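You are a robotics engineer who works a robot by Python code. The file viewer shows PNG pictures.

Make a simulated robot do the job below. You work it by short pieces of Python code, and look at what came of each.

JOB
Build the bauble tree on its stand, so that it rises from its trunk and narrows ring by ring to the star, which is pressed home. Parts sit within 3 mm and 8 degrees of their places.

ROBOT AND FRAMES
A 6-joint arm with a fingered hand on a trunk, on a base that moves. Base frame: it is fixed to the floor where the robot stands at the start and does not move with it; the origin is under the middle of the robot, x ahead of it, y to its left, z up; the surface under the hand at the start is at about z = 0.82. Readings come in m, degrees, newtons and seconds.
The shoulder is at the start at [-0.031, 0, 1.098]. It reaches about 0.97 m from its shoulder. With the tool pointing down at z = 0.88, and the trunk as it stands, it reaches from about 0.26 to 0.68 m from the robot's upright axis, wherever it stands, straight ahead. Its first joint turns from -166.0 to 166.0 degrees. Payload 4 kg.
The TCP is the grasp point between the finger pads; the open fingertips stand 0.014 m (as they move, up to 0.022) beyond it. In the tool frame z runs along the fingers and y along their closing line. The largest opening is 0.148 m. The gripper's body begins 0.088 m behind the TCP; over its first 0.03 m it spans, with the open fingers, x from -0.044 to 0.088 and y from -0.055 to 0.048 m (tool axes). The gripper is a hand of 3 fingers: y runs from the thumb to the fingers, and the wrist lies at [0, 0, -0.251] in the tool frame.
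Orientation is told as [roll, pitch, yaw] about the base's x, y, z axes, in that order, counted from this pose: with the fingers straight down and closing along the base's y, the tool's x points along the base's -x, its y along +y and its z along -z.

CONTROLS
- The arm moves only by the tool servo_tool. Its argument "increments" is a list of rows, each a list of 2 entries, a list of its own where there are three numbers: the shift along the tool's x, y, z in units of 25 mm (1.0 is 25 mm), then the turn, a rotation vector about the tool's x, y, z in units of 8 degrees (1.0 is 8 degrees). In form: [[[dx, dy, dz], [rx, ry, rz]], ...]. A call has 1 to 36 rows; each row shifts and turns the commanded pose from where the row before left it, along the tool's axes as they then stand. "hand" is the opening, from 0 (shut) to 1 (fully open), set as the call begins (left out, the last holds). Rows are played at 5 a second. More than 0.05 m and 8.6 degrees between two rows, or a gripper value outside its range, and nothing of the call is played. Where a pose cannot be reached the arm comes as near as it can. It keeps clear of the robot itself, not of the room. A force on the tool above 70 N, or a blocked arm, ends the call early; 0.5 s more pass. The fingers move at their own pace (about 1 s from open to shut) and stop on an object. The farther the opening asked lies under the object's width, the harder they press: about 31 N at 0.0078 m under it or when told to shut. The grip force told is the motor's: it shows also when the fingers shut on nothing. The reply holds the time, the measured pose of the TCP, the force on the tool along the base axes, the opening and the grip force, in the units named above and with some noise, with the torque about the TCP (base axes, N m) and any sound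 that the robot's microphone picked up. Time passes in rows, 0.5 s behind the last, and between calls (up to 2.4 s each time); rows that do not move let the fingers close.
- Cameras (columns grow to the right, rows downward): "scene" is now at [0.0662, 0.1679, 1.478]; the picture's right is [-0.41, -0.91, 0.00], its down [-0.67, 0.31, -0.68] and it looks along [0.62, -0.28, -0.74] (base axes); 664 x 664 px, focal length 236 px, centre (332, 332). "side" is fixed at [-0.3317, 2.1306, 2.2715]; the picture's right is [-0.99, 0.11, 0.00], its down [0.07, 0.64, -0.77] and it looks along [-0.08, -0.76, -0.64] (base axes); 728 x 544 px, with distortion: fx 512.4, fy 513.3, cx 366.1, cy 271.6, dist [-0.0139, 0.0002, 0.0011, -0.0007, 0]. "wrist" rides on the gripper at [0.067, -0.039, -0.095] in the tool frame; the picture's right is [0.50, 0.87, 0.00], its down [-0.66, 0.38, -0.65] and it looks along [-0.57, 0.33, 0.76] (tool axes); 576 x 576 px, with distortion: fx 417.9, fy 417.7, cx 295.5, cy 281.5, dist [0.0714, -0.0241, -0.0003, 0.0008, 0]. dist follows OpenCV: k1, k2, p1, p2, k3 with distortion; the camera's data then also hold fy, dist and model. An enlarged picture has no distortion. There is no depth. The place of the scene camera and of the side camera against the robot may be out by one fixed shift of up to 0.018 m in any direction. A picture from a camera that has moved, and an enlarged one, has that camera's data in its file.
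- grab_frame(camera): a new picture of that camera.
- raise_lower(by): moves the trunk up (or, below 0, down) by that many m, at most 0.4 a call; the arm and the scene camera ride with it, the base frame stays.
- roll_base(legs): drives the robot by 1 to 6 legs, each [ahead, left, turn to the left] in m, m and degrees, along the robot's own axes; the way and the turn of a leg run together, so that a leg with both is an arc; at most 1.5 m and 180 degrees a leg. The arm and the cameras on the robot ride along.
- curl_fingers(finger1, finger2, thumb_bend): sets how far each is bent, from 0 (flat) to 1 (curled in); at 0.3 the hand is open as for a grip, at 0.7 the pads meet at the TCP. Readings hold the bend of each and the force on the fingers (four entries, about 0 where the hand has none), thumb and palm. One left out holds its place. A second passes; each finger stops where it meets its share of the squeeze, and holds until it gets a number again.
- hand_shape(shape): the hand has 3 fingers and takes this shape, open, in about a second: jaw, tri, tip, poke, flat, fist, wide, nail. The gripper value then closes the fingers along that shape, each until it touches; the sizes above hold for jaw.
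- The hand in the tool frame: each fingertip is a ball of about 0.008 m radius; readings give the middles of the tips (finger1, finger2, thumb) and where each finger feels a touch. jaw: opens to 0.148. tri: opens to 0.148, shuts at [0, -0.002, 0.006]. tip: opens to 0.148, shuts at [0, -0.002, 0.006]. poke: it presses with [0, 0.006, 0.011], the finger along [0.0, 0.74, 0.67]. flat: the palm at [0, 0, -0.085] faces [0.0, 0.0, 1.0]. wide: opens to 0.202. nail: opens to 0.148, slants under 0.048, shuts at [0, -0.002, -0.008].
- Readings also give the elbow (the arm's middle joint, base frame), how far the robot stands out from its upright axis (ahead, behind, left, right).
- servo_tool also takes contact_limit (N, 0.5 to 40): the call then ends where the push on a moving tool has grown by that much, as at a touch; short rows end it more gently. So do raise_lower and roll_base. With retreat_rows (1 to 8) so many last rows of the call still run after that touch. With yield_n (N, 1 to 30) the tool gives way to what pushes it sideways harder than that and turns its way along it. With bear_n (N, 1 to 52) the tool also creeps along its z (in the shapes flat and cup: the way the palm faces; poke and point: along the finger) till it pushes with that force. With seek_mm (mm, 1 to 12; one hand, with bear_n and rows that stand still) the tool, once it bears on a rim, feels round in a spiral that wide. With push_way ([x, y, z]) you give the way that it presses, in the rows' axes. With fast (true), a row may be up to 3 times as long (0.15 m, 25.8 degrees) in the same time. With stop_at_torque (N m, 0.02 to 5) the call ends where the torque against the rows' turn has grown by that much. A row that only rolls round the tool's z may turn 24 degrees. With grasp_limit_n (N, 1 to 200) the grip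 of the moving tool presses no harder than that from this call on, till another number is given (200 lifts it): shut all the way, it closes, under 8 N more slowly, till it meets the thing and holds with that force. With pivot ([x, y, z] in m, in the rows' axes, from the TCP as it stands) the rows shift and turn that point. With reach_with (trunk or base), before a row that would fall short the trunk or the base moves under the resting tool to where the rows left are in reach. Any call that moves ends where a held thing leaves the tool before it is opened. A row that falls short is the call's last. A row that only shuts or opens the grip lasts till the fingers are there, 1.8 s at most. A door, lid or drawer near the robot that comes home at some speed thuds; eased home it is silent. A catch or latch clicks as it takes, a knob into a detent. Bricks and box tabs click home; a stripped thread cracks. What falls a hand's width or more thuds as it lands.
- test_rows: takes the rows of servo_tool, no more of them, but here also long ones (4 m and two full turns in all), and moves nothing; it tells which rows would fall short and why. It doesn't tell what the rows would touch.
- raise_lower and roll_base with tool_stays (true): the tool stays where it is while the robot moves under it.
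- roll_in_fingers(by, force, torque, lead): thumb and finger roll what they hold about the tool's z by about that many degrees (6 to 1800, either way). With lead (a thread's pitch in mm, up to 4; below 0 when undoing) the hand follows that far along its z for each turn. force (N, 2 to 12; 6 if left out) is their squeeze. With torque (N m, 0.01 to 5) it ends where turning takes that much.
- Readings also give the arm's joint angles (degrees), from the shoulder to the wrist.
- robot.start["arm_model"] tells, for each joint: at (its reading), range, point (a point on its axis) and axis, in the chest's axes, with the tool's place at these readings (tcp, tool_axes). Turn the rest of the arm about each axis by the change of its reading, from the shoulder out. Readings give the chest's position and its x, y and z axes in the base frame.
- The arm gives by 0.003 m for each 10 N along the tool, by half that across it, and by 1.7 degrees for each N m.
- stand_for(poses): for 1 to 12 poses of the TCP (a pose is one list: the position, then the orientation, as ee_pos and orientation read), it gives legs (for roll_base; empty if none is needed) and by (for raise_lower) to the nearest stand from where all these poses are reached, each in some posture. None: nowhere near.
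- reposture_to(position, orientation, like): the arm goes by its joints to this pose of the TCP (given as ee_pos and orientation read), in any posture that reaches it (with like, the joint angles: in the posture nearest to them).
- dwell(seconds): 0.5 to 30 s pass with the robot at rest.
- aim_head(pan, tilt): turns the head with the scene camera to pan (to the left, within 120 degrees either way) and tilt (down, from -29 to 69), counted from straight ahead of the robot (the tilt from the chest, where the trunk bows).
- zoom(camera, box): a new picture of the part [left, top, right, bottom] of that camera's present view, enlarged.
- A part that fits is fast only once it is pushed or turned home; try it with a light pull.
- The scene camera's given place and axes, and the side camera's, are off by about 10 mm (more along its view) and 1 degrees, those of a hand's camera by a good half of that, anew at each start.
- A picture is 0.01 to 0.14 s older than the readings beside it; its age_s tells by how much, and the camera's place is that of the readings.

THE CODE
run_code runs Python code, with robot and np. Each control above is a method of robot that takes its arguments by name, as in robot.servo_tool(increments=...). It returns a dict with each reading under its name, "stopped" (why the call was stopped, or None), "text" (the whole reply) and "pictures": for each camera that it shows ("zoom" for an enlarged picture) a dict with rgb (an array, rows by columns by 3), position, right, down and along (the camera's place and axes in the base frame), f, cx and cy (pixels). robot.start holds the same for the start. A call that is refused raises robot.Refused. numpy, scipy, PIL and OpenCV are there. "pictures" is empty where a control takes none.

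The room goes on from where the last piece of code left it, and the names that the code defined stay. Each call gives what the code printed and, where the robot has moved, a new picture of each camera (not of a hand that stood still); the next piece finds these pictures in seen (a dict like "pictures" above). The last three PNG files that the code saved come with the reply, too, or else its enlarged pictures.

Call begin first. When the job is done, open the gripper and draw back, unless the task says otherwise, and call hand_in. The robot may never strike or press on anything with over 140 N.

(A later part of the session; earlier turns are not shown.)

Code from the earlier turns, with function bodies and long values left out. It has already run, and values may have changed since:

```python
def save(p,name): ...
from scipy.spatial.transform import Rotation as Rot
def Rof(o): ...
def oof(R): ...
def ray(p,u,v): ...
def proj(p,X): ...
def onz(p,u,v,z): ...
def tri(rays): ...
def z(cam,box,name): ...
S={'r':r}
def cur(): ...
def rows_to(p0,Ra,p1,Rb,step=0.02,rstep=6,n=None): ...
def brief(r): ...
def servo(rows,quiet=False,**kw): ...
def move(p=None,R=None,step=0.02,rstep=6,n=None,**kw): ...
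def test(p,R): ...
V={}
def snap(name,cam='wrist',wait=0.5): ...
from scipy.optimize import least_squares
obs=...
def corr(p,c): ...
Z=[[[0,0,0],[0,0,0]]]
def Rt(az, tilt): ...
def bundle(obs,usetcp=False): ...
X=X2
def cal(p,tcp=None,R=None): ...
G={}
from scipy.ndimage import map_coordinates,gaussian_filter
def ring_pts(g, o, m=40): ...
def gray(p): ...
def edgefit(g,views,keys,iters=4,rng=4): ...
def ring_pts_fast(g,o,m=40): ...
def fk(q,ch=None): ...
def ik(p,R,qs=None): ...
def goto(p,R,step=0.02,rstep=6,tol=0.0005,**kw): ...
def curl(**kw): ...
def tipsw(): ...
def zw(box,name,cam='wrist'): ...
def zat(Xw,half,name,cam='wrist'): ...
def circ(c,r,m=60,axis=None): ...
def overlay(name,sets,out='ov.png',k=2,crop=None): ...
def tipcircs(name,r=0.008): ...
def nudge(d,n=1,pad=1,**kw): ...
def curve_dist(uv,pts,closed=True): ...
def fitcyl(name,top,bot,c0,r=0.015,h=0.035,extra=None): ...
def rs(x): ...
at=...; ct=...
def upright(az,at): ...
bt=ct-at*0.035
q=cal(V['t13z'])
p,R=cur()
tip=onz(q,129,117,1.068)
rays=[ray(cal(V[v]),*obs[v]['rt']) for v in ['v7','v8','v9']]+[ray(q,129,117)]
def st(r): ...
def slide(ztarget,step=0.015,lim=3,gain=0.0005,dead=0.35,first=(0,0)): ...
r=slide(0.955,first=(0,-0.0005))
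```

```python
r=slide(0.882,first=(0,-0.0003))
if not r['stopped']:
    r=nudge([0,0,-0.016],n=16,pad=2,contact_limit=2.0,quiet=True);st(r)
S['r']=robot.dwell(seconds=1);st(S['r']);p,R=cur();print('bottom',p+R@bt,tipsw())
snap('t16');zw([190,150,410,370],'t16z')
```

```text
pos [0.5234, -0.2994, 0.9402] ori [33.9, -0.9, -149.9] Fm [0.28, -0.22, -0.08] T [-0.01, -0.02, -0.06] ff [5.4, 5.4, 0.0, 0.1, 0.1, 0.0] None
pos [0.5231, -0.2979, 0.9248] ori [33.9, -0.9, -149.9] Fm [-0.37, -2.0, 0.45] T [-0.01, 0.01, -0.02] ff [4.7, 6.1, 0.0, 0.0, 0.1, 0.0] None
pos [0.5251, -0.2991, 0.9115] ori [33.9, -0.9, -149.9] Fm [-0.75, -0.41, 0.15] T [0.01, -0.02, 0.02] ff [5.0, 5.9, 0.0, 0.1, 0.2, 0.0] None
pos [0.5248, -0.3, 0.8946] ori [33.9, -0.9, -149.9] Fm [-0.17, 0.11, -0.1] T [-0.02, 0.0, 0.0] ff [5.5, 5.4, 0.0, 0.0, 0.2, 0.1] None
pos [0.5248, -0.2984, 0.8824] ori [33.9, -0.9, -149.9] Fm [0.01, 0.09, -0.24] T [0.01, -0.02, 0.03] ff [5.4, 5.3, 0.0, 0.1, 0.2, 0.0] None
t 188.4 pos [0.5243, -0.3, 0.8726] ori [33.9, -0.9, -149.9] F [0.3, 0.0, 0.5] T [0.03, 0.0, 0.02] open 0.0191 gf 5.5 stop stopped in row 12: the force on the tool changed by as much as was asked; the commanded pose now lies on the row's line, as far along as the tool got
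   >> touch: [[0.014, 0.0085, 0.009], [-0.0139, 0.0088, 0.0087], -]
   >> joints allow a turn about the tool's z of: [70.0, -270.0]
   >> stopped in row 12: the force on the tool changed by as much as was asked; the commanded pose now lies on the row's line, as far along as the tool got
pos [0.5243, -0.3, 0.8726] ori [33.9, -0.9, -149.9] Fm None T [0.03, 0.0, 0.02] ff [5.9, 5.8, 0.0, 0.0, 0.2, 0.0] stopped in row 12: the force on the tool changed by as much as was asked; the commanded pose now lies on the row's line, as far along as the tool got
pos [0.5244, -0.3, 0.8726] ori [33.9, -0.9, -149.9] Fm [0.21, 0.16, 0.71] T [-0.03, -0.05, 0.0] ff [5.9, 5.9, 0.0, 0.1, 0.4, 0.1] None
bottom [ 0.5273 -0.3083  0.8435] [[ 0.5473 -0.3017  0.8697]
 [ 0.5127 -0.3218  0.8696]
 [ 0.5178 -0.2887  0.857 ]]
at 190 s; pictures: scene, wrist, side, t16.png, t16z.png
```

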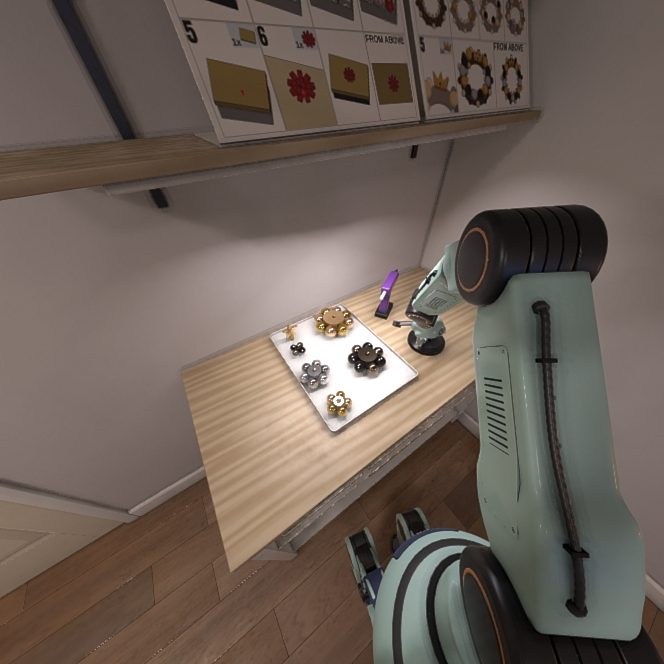

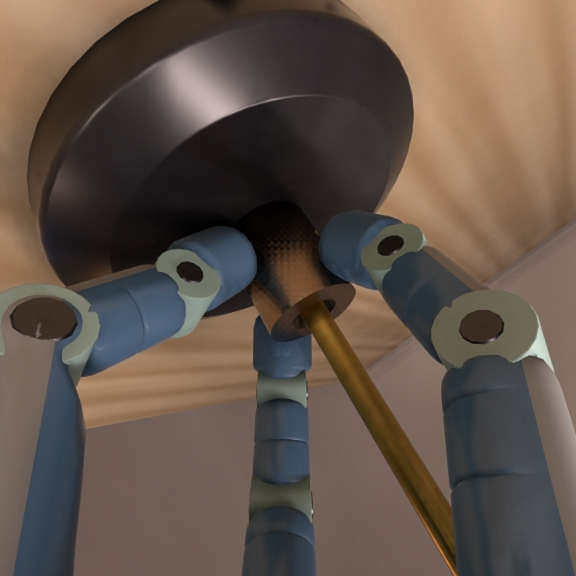

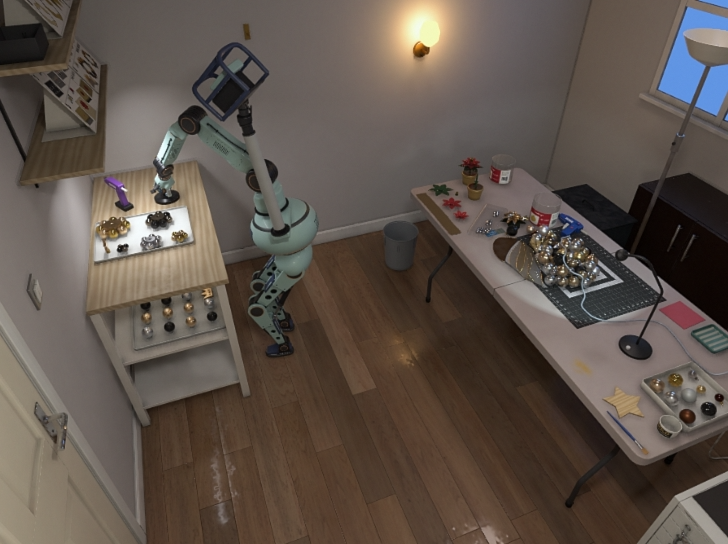

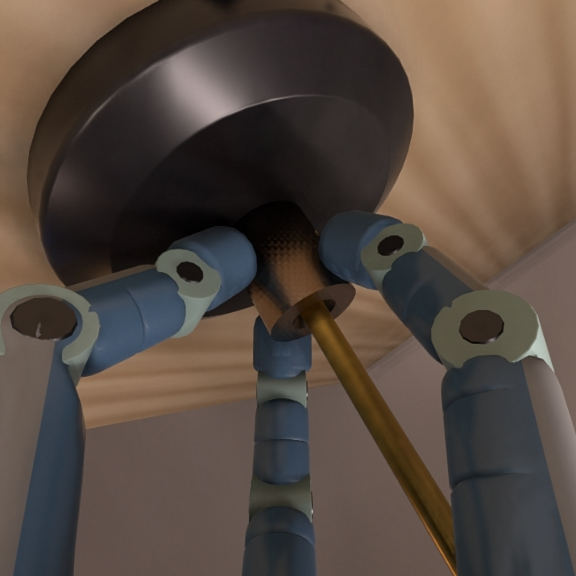

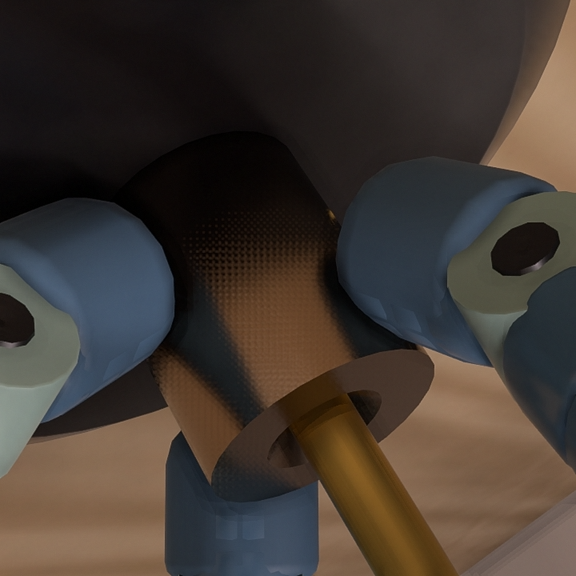

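```python
curl(finger1=0.59,finger2=0.59)
curl(finger1=0.52,finger2=0.52)
p,R=cur()
r=nudge(-R[:,2]*0.02+[0,0,0.005],n=5,contact_limit=3,quiet=True);st(r)
if not r['stopped']: r=nudge(-R[:,2]*0.13,n=10,quiet=True);st(r)
snap('t17')
print(test([0.60,-0.01,0.98],Rt(-6,12)))
print(test([0.68,-0.01,0.85],Rt(-6,12)))
```

```text
bend [0.59, 0.59, 0.64] tips [[0.0231, 0.0114, 0.0093], [-0.024, 0.0106, 0.0092], [0.0004, -0.0186, 0.0065]] ff [0.0, 0.0, 0.0, 0.1, 0.2, 0.0] gf 0.1 F [0.1, 0.4, 0.7] None
bend [0.53, 0.53, 0.64] tips [[0.0338, 0.0199, 0.0061], [-0.033, 0.019, 0.0057], [0.0004, -0.0186, 0.0065]] ff [0.0, 0.0, 0.0, 0.1, 0.2, 0.1] gf 0.4 F [-0.6, 0.7, -1.5] None
pos [0.5173, -0.2897, 0.8958] ori [33.9, -0.9, -149.9] Fm None T [0.02, 0.01, 0.01] ff [0.0, 0.0, 0.0, 0.1, 0.0, 0.0] None
pos [0.4826, -0.2262, 1.0038] ori [33.9, -0.9, -149.9] Fm None T [-0.02, -0.01, 0.02] ff [0.0, 0.1, 0.0, 0.1, 0.0, 0.0] None
every row is in reach
fingertips at the last pose, as now bent (base frame): [[0.626, 0.023, 0.978], [0.619, -0.048, 0.978], [0.584, -0.008, 0.97]]
every row is in reach
fingertips at the last pose, as now bent (base frame): [[0.706, 0.023, 0.848], [0.699, -0.048, 0.848], [0.663, -0.008, 0.839]]
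at 197 s; pictures: scene, wrist, side, t17.png
```

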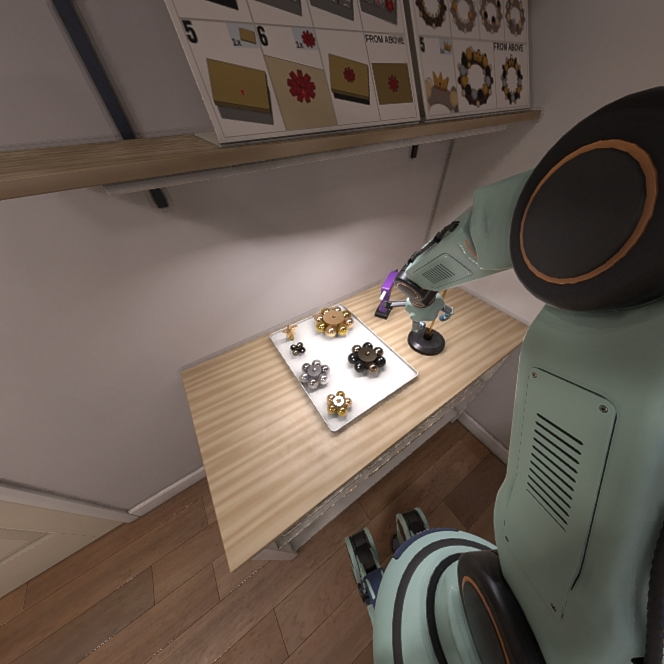

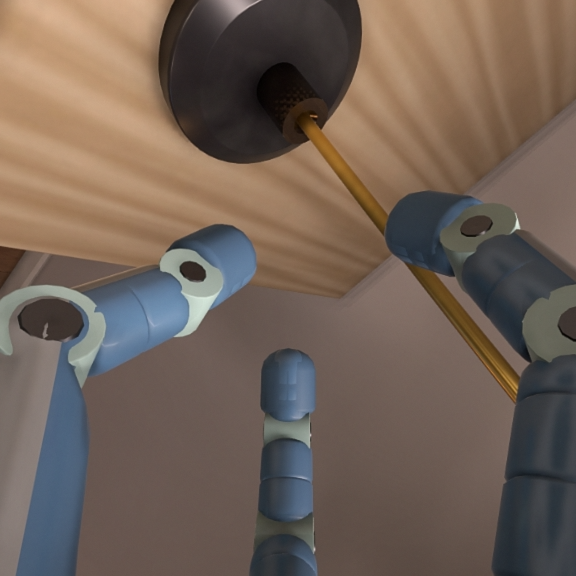

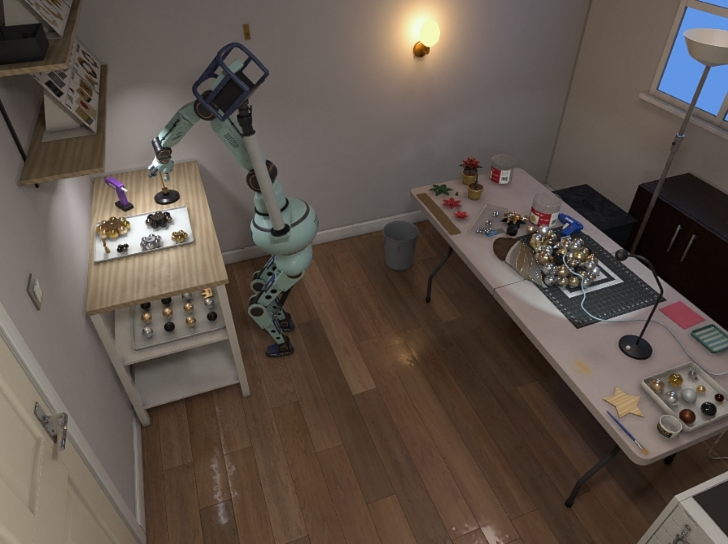

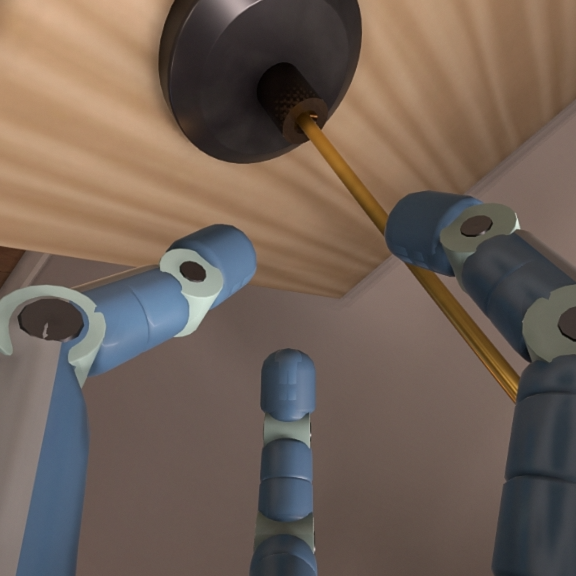

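```python
def ring_world(g,c,a=None,zc=None):
    N=g['N'];a=(g['a'] if a is None else a)+2*np.pi*np.arange(N)/N
    return np.stack([c[0]+g['Rp']*np.cos(a),c[1]+g['Rp']*np.sin(a),np.full(N,g['zc'] if zc is None else zc)],1)
def ring_model(g,x,o,m=40,vis=False):
    # x: centre xyz (ball plane), spin, lean x, lean y
    Rr=Rot.from_rotvec([x[4],x[5],0]).as_matrix();c=np.array(x[:3]);ol=Rr.T@(o-c)
    h=dict(g,c=np.zeros(3),a=x[3],zc=0.,top=g['top']-g['zc'])
    if vis:
        P1,P2,v=ring_pts(h,ol,m);return c+P1@Rr.T,c+P2@Rr.T,v
    return c+ring_pts_fast(h,ol,m)@Rr.T
def ringfit(name,g,x0,free=(0,1,3),rngs=(8,6,4,3,2,2),mask=None,out='ov.png',k=1.5):
    q=cal(V[name]);GIm=gray(V[name]);x=np.array(x0,float);free=list(free);o=q['position']
    for rng in rngs:
        P1,P2,vis=ring_model(g,x,o,vis=True);u1=proj(q,P1);n=proj(q,P2)-u1;n/=np.linalg.norm(n,axis=1)[:,None]
        ss=np.arange(-rng,rng+.01,.25);S_=u1[:,None,:]+ss[None,:,None]*n[:,None,:]
        I=np.stack([map_coordinates(GIm[...,j],[S_[...,1],S_[...,0]],order=1,mode='nearest') for j in range(3)],-1)
        gr=np.linalg.norm(np.gradient(I,axis=1),axis=2);j=gr.argmax(1)
        ok=vis&(gr.max(1)>0.03)&(j>0)&(j<len(ss)-1)&(u1.min(1)>5)&(u1.max(1)<570)
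        rgb=V[name]['rgb'].astype(float);ui=np.clip(np.round(u1).astype(int),0,575);col=rgb[ui[:,1],ui[:,0]]
        ok&=~((col[:,2]>col[:,0]*1.25)&(col[:,2]>35))
        if mask is not None: ok&=mask(u1)
        tg=u1+ss[j][:,None]*n
        def res(y):
            xx=x.copy();xx[free]=y;return (((proj(q,ring_model(g,xx,o))-tg)*n).sum(1))[ok]
        s=least_squares(res,x[free],loss='cauchy',f_scale=max(0.7,rng/4),x_scale=np.array([.001,.001,.001,.02,.02,.02])[free]);x[free]=s.x
    print('centre',x[:3],'spin %.1f'%(np.degrees(x[3])%(360/g['N'])),'lean',np.degrees(x[4:]),'n',ok.sum(),'med',np.median(abs(s.fun)).round(2))
    P1,_,vis=ring_model(g,x,o,vis=True);overlay(name,[P1[vis],tipcircs(name)],out=out,k=2)
    return x
Rg=Rt(-6.2,13)
move([0.47,-0.10,1.02],Rt(-30,22),quiet=True)
move([0.58,-0.01,0.98],Rg,quiet=True)
curl(finger1=0.2,finger2=0.2,thumb_bend=0.53)
g=G['r8'];At=np.array([0,0.0405,0.006]);Aw=np.array([*X['r8'][:2],0.8235+0.0285])
goto(Aw+[0,0,0.07]-Rg@At,Rg,step=0.015)
snap('a1');x8=ringfit('a1',g,[*X['r8'][:2],g['zc'],g['a'],0,0]);print(S['r']['fingertips'],S['r']['joint angles'])
```

```text
bend [0.36, 0.36, 0.53] tips [[0.0617, 0.036, 0.0049], [-0.0608, 0.0359, 0.0042], [-0.0002, -0.0388, 0.0061]] ff [0.0, 0.0, 0.1, 0.0, 0.0, 0.1] gf 0.0 F [0.5, 0.8, 0.1] None
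t 205.8 pos [0.6787, -0.0094, 0.9195] ori [13.1, -0.3, -96.5] F [0.0, -0.2, -0.5] T [0.0, 0.01, -0.03] open 0.0995 gf 0.0 stop None
   >> joints allow a turn about the tool's z of: [160.0, -180.0]
centre [ 0.7186 -0.016   0.8441] spin 16.7 lean [0. 0.] n 174 med 0.54
[[0.0812, 0.0468, 0.001], [-0.0813, 0.0474, -0.0005], [0.0005, -0.0339, 0.0027]] [0.1, 45.8, 0.0, 61.8, -2.3, 50.6, 7.5]
at 206 s; pictures: scene, wrist, side, a1.png, ov.png
```

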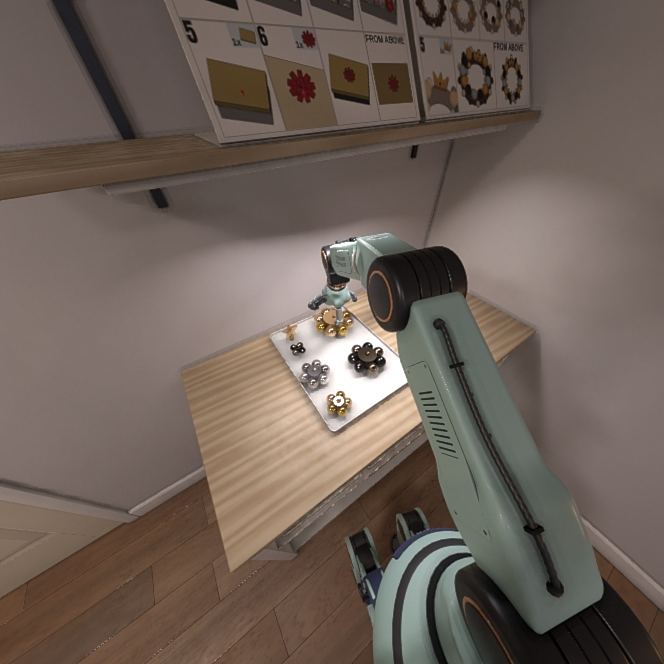

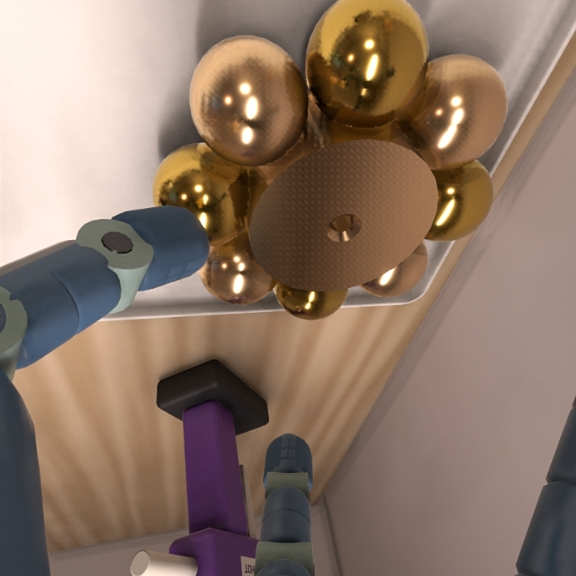

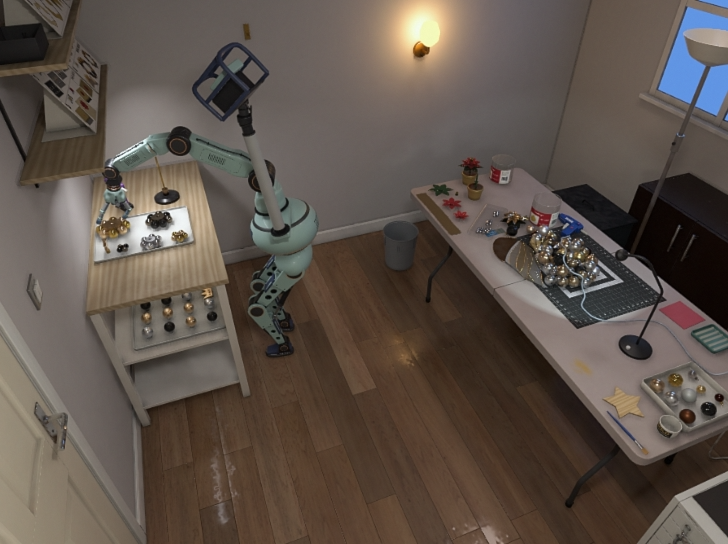

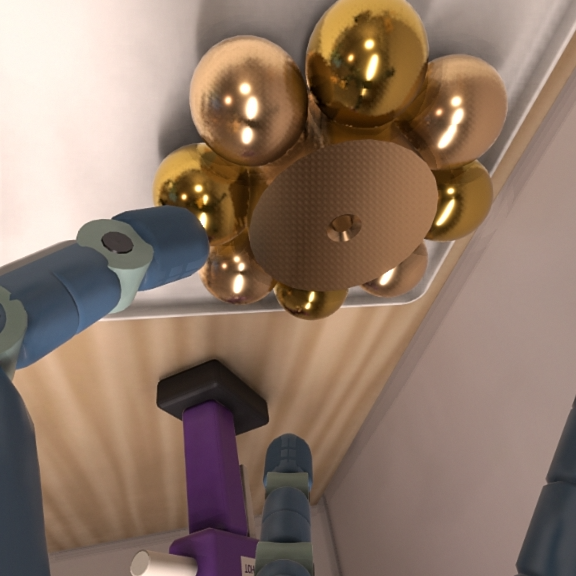

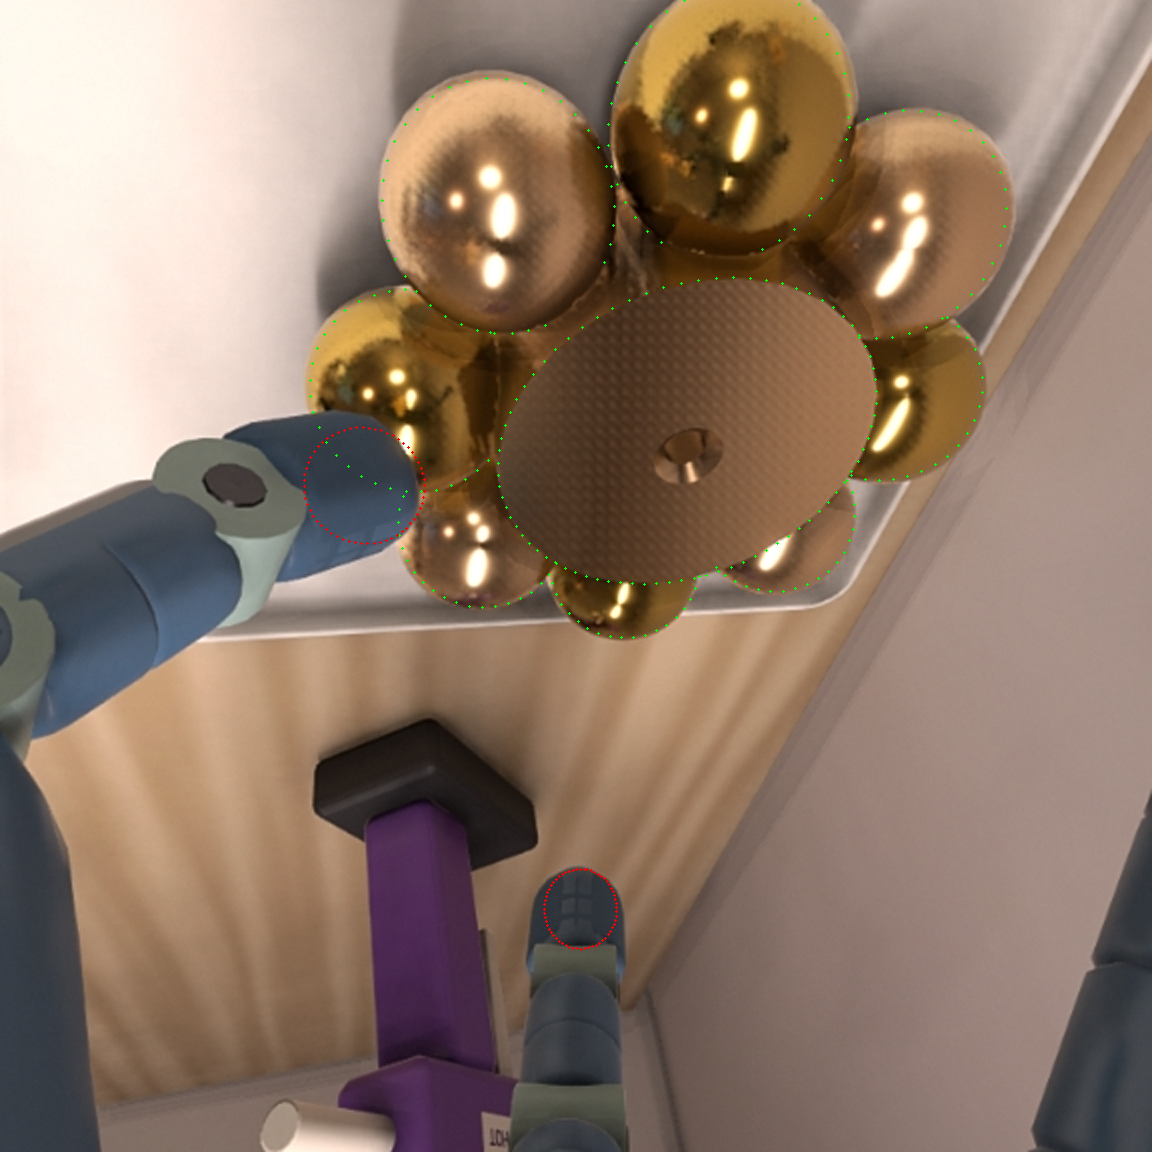

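```python
curl(thumb_bend=0.52)
az=np.degrees(x8[3])-22.5;Rg=Rt(az,13);fw=np.array([np.cos(np.radians(az)),np.sin(np.radians(az)),0])
At=np.array([-0.001,0.0405,0.006]);Aw=np.array([*x8[:2],0.8235+0.029])
goto(Aw+[0,0,0.035]-fw*0.004-Rg@At,Rg,step=0.01)
r=move(Aw-fw*0.004-Rg@At,Rg,step=0.004,contact_limit=2.5);st(r)
snap('a2');x8=ringfit('a2',g,x8);print(S['r']['fingertips'],tipsw());p,R=cur();print('centre in tool',R.T@(x8[:3]-p))
```

```text
bend [0.2, 0.2, 0.52] tips [[0.0812, 0.0468, 0.001], [-0.0813, 0.0474, -0.0005], [0.0002, -0.0358, 0.0033]] ff [0.1, 0.1, 0.0, 0.1, 0.1, 0.1] gf 0.1 F [-0.9, -0.3, 0.5] None
t 210.5 pos [0.6737, -0.0113, 0.885] ori [13.1, -0.2, -95.6] F [0.9, -0.2, 1.0] T [0.0, 0.01, 0.01] open 0.1005 gf 0.0 stop None
   >> joints allow a turn about the tool's z of: [160.0, -180.0]
t 212.7 pos [0.6736, -0.0095, 0.8467] ori [12.9, 0.2, -96.1] F [-0.2, 0.4, -0.6] T [-0.02, 0.0, 0.01] open 0.1005 gf 0.0 stop None
   >> joints allow a turn about the tool's z of: [160.0, -180.0]
pos [0.6736, -0.0095, 0.8467] ori [12.9, 0.2, -96.1] Fm None T [-0.02, 0.0, 0.01] ff [0.0, 0.0, 0.0, 0.0, 0.1, 0.0] None
centre [ 0.7186 -0.0157  0.8441] spin 15.9 lean [0. 0.] n 141 med 0.55
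[[0.0812, 0.0468, 0.001], [-0.0813, 0.0474, -0.0005], [0.0002, -0.0358, 0.0033]] [[ 0.7278  0.0663  0.8568]
 [ 0.7108 -0.0953  0.8578]
 [ 0.6397 -0.0056  0.8358]]
centre in tool [-0.0014  0.0436  0.013 ]
at 213 s; pictures: scene, wrist, side, a2.png, ov.png
```

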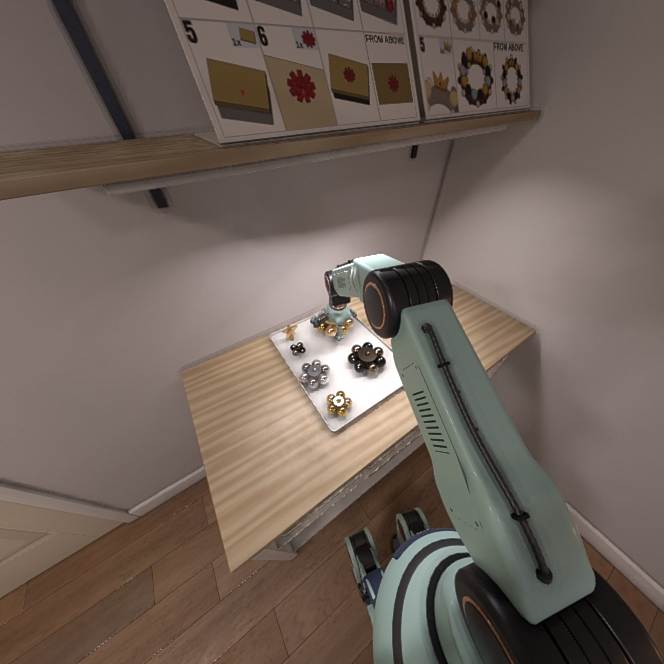

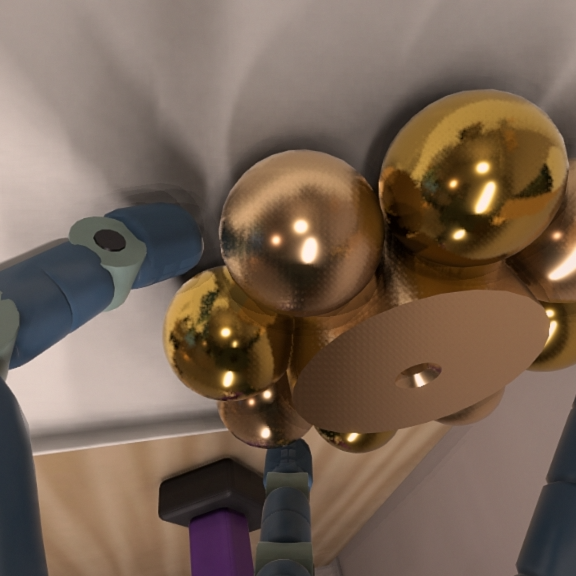

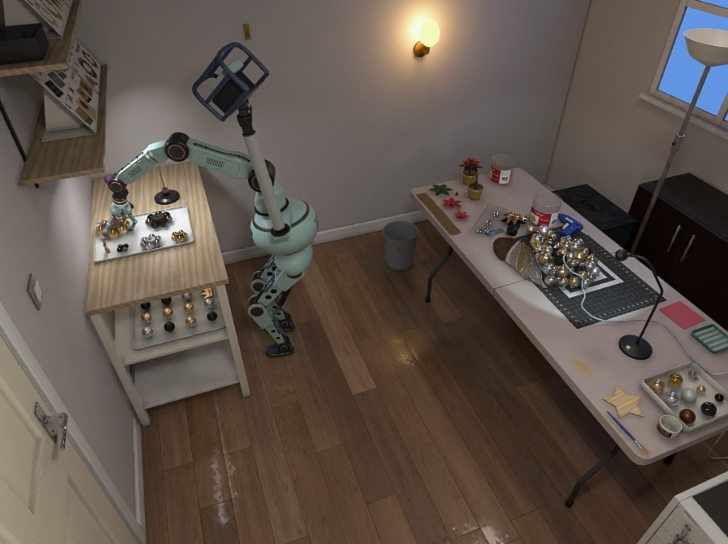

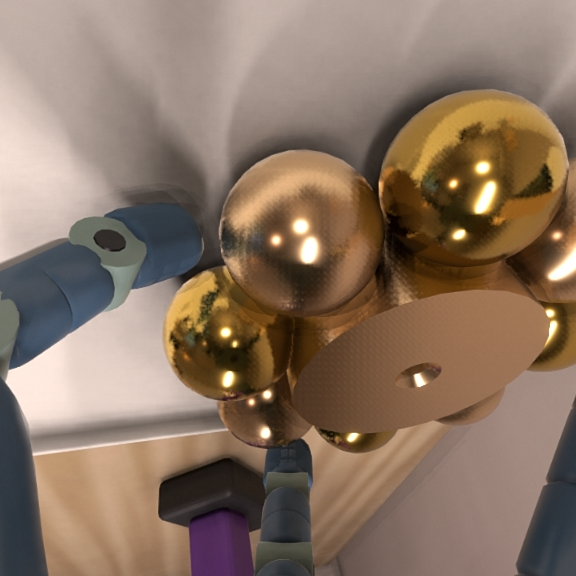

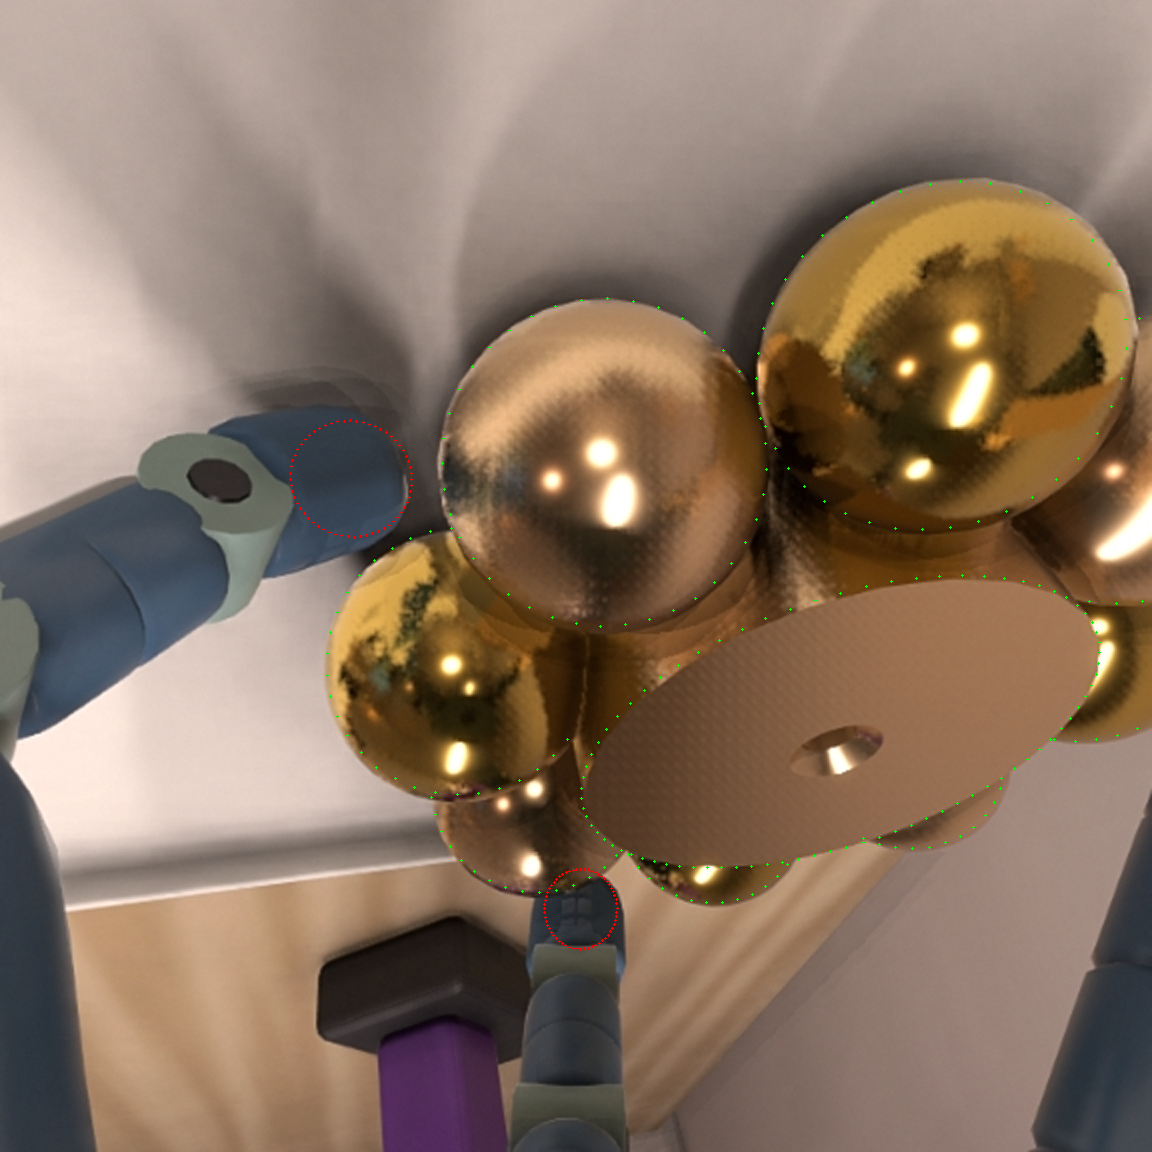

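```python
curl(finger1=0.24,finger2=0.24)
nudge(fw*0.0035,n=2,quiet=True)
servo(Z,grasp_limit_n=16,quiet=True)
curl(finger1=0.29,finger2=0.29)
curl(finger1=0.45,finger2=0.45)
S['r']=robot.dwell(seconds=1);r=S['r'];st(r);print(r['fingertips'],r.get('touch'))
snap('a3');x8=ringfit('a3',g,x8,free=range(6));p,R=cur();print('centre in tool',R.T@(x8[:3]-p))
```

```text
bend [0.24, 0.24, 0.52] tips [[0.0765, 0.0447, 0.0029], [-0.0765, 0.0452, 0.0018], [0.0002, -0.0358, 0.0033]] ff [0.0, 0.0, 0.1, 0.1, 0.0, 0.1] gf 0.1 F [0.3, 0.1, 0.3] None
bend [0.28, 0.28, 0.53] tips [[0.0747, 0.0424, 0.0053], [-0.073, 0.042, 0.0047], [-0.0001, -0.0364, 0.0035]] ff [0.1, 0.0, 0.0, 0.0, 0.0, 0.1] gf 0.0 F [-1.0, 1.7, 0.5] None
bend [0.32, 0.31, 0.52] tips [[0.0696, 0.0389, 0.006], [-0.07, 0.0382, 0.0061], [-0.0001, -0.038, 0.0039]] ff [5.8, 5.4, 0.0, 0.1, 0.0, 0.0] gf 5.4 F [2.6, 1.2, 2.6] None
pos [0.6772, -0.0094, 0.8502] ori [13.1, 0.2, -96.0] Fm [1.47, 0.48, 2.45] T [-0.02, -0.09, 0.04] ff [6.1, 5.5, 0.0, 0.0, 0.0, 0.0] None
[[0.0693, 0.0381, 0.0064], [-0.07, 0.0382, 0.0061], [-0.0001, -0.038, 0.0039]] [[0.0645, 0.0364, 0.007], [-0.0659, 0.0369, 0.0058], None]
centre [ 0.7151 -0.0147  0.8475] spin 16.5 lean [0.3686 0.25  ] n 165 med 0.5
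centre in tool [-0.0013  0.0368  0.0113]
at 219 s; pictures: scene, wrist, side, a3.png, ov.png
```

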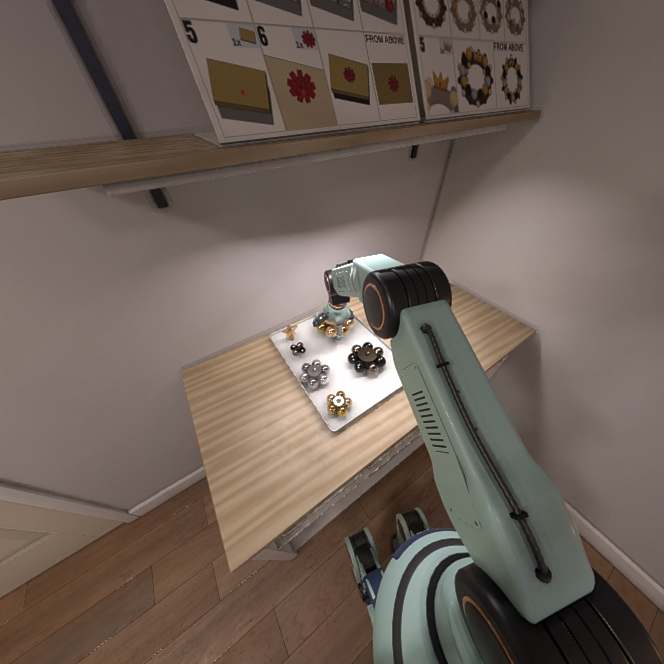

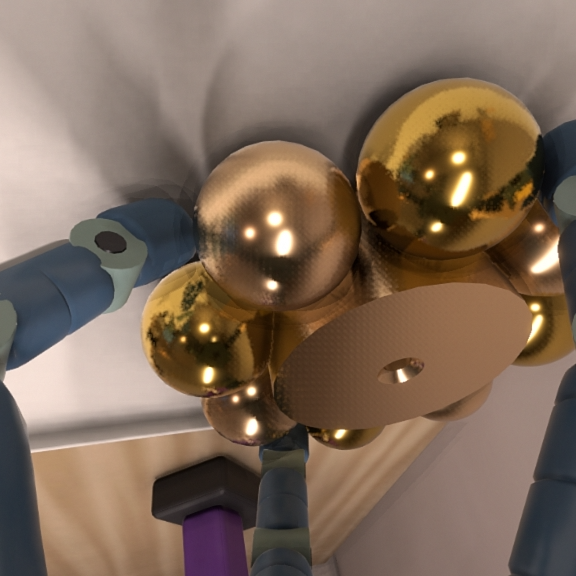

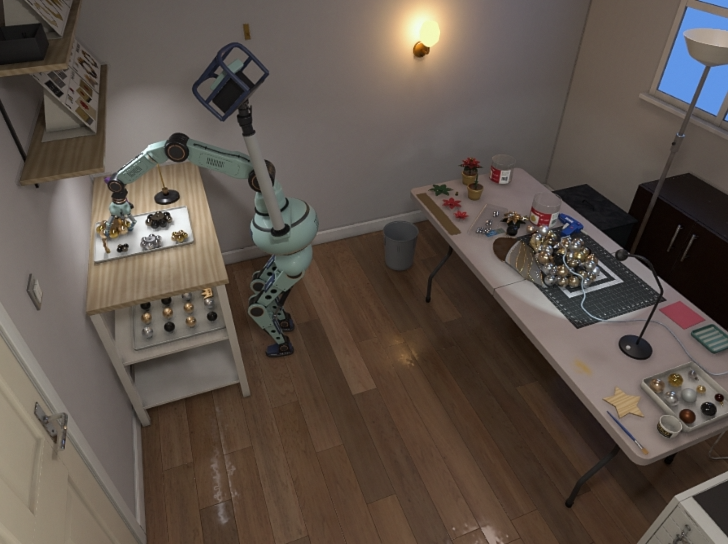

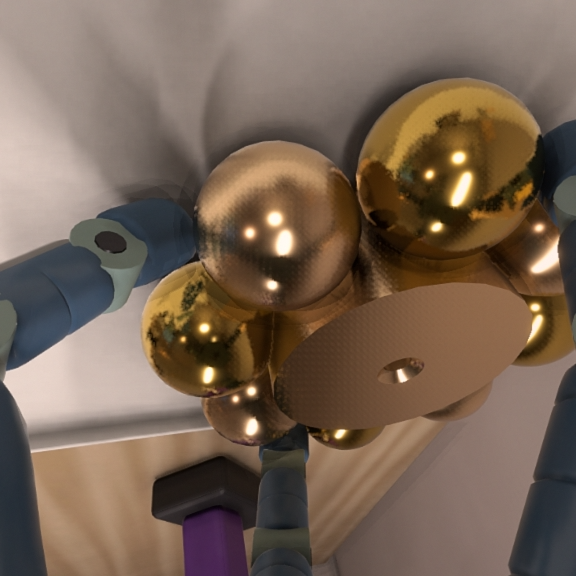

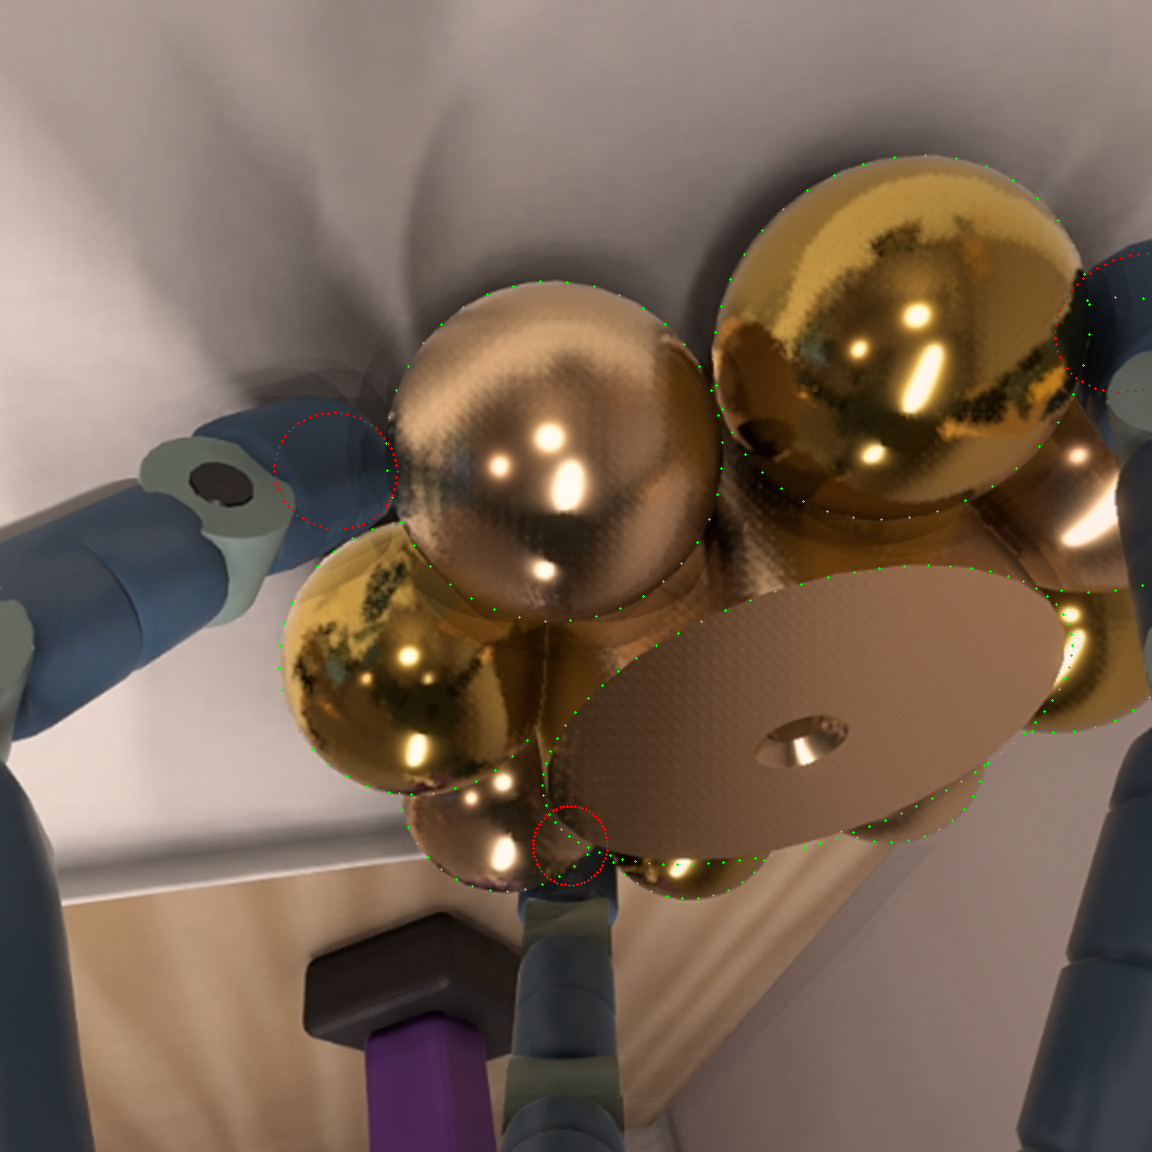

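```python
def inhand(name,g,xprev,pprev,Rprev,**kw):
    # carry the last fit along with the tool, then refit
    p,R=V[name]['tcp'],V[name]['R'];D=R@Rprev.T
    Rr=D@Rot.from_rotvec([xprev[4],xprev[5],0]).as_matrix()@Rot.from_rotvec([0,0,xprev[3]]).as_matrix()
    a=Rr[:,2];v=np.cross([0,0,1.],a);L=Rot.from_rotvec(v).as_matrix();Sp=L.T@Rr
    x=ringfit(name,g,[*(p+D@(xprev[:3]-pprev)),np.arctan2(Sp[1,0],Sp[0,0]),v[0],v[1]],free=range(6),**kw)
    ct=R.T@(x[:3]-p);at=R.T@Rot.from_rotvec([x[4],x[5],0]).as_matrix()[:,2]
    print('in tool: centre',ct,'axis',at,'tilt %.1f'%np.degrees(np.arctan2(at[1],-at[2])),'at palm',ct+at*((-0.085-ct[2])/at[2]))
    H.update(x=x,p=p,R=R,ct=ct,at=at);return x
H=dict(x=x8,p=V['a3']['tcp'],R=V['a3']['R'])
r=nudge([0,0,0.012],n=6,pad=2,quiet=True);st(r)
S['r']=robot.dwell(seconds=2);r=S['r'];st(r);print(r['fingertips'],r.get('touch'))
snap('a4');x=inhand('a4',g,H['x'],H['p'],H['R'])
```

```text
pos [0.6783, -0.0109, 0.8587] ori [12.9, 0.3, -96.1] Fm [-0.63, 0.59, -0.33] T [0.0, 0.03, 0.0] ff [5.9, 6.0, 0.0, 0.0, 0.1, 0.0] None
pos [0.6783, -0.0109, 0.8586] ori [12.9, 0.3, -96.1] Fm [0.01, -0.1, -0.66] T [-0.02, -0.01, -0.01] ff [6.0, 6.0, 0.0, 0.0, 0.0, 0.1] None
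[[0.0688, 0.0371, 0.0073], [-0.0692, 0.0363, 0.0073], [-0.0001, -0.038, 0.0039]] [[0.0646, 0.0375, 0.0086], [-0.0649, 0.036, 0.0079], None]
centre [ 0.7146 -0.0162  0.8546] spin 16.2 lean [0.696  0.8645] n 154 med 0.57
in tool: centre [-0.0015  0.0349  0.012 ] axis [-0.0052  0.2391 -0.971 ] tilt 13.8 at palm [-0.002   0.0588 -0.085 ]
at 223 s; pictures: scene, wrist, side, a4.png, ov.png
```

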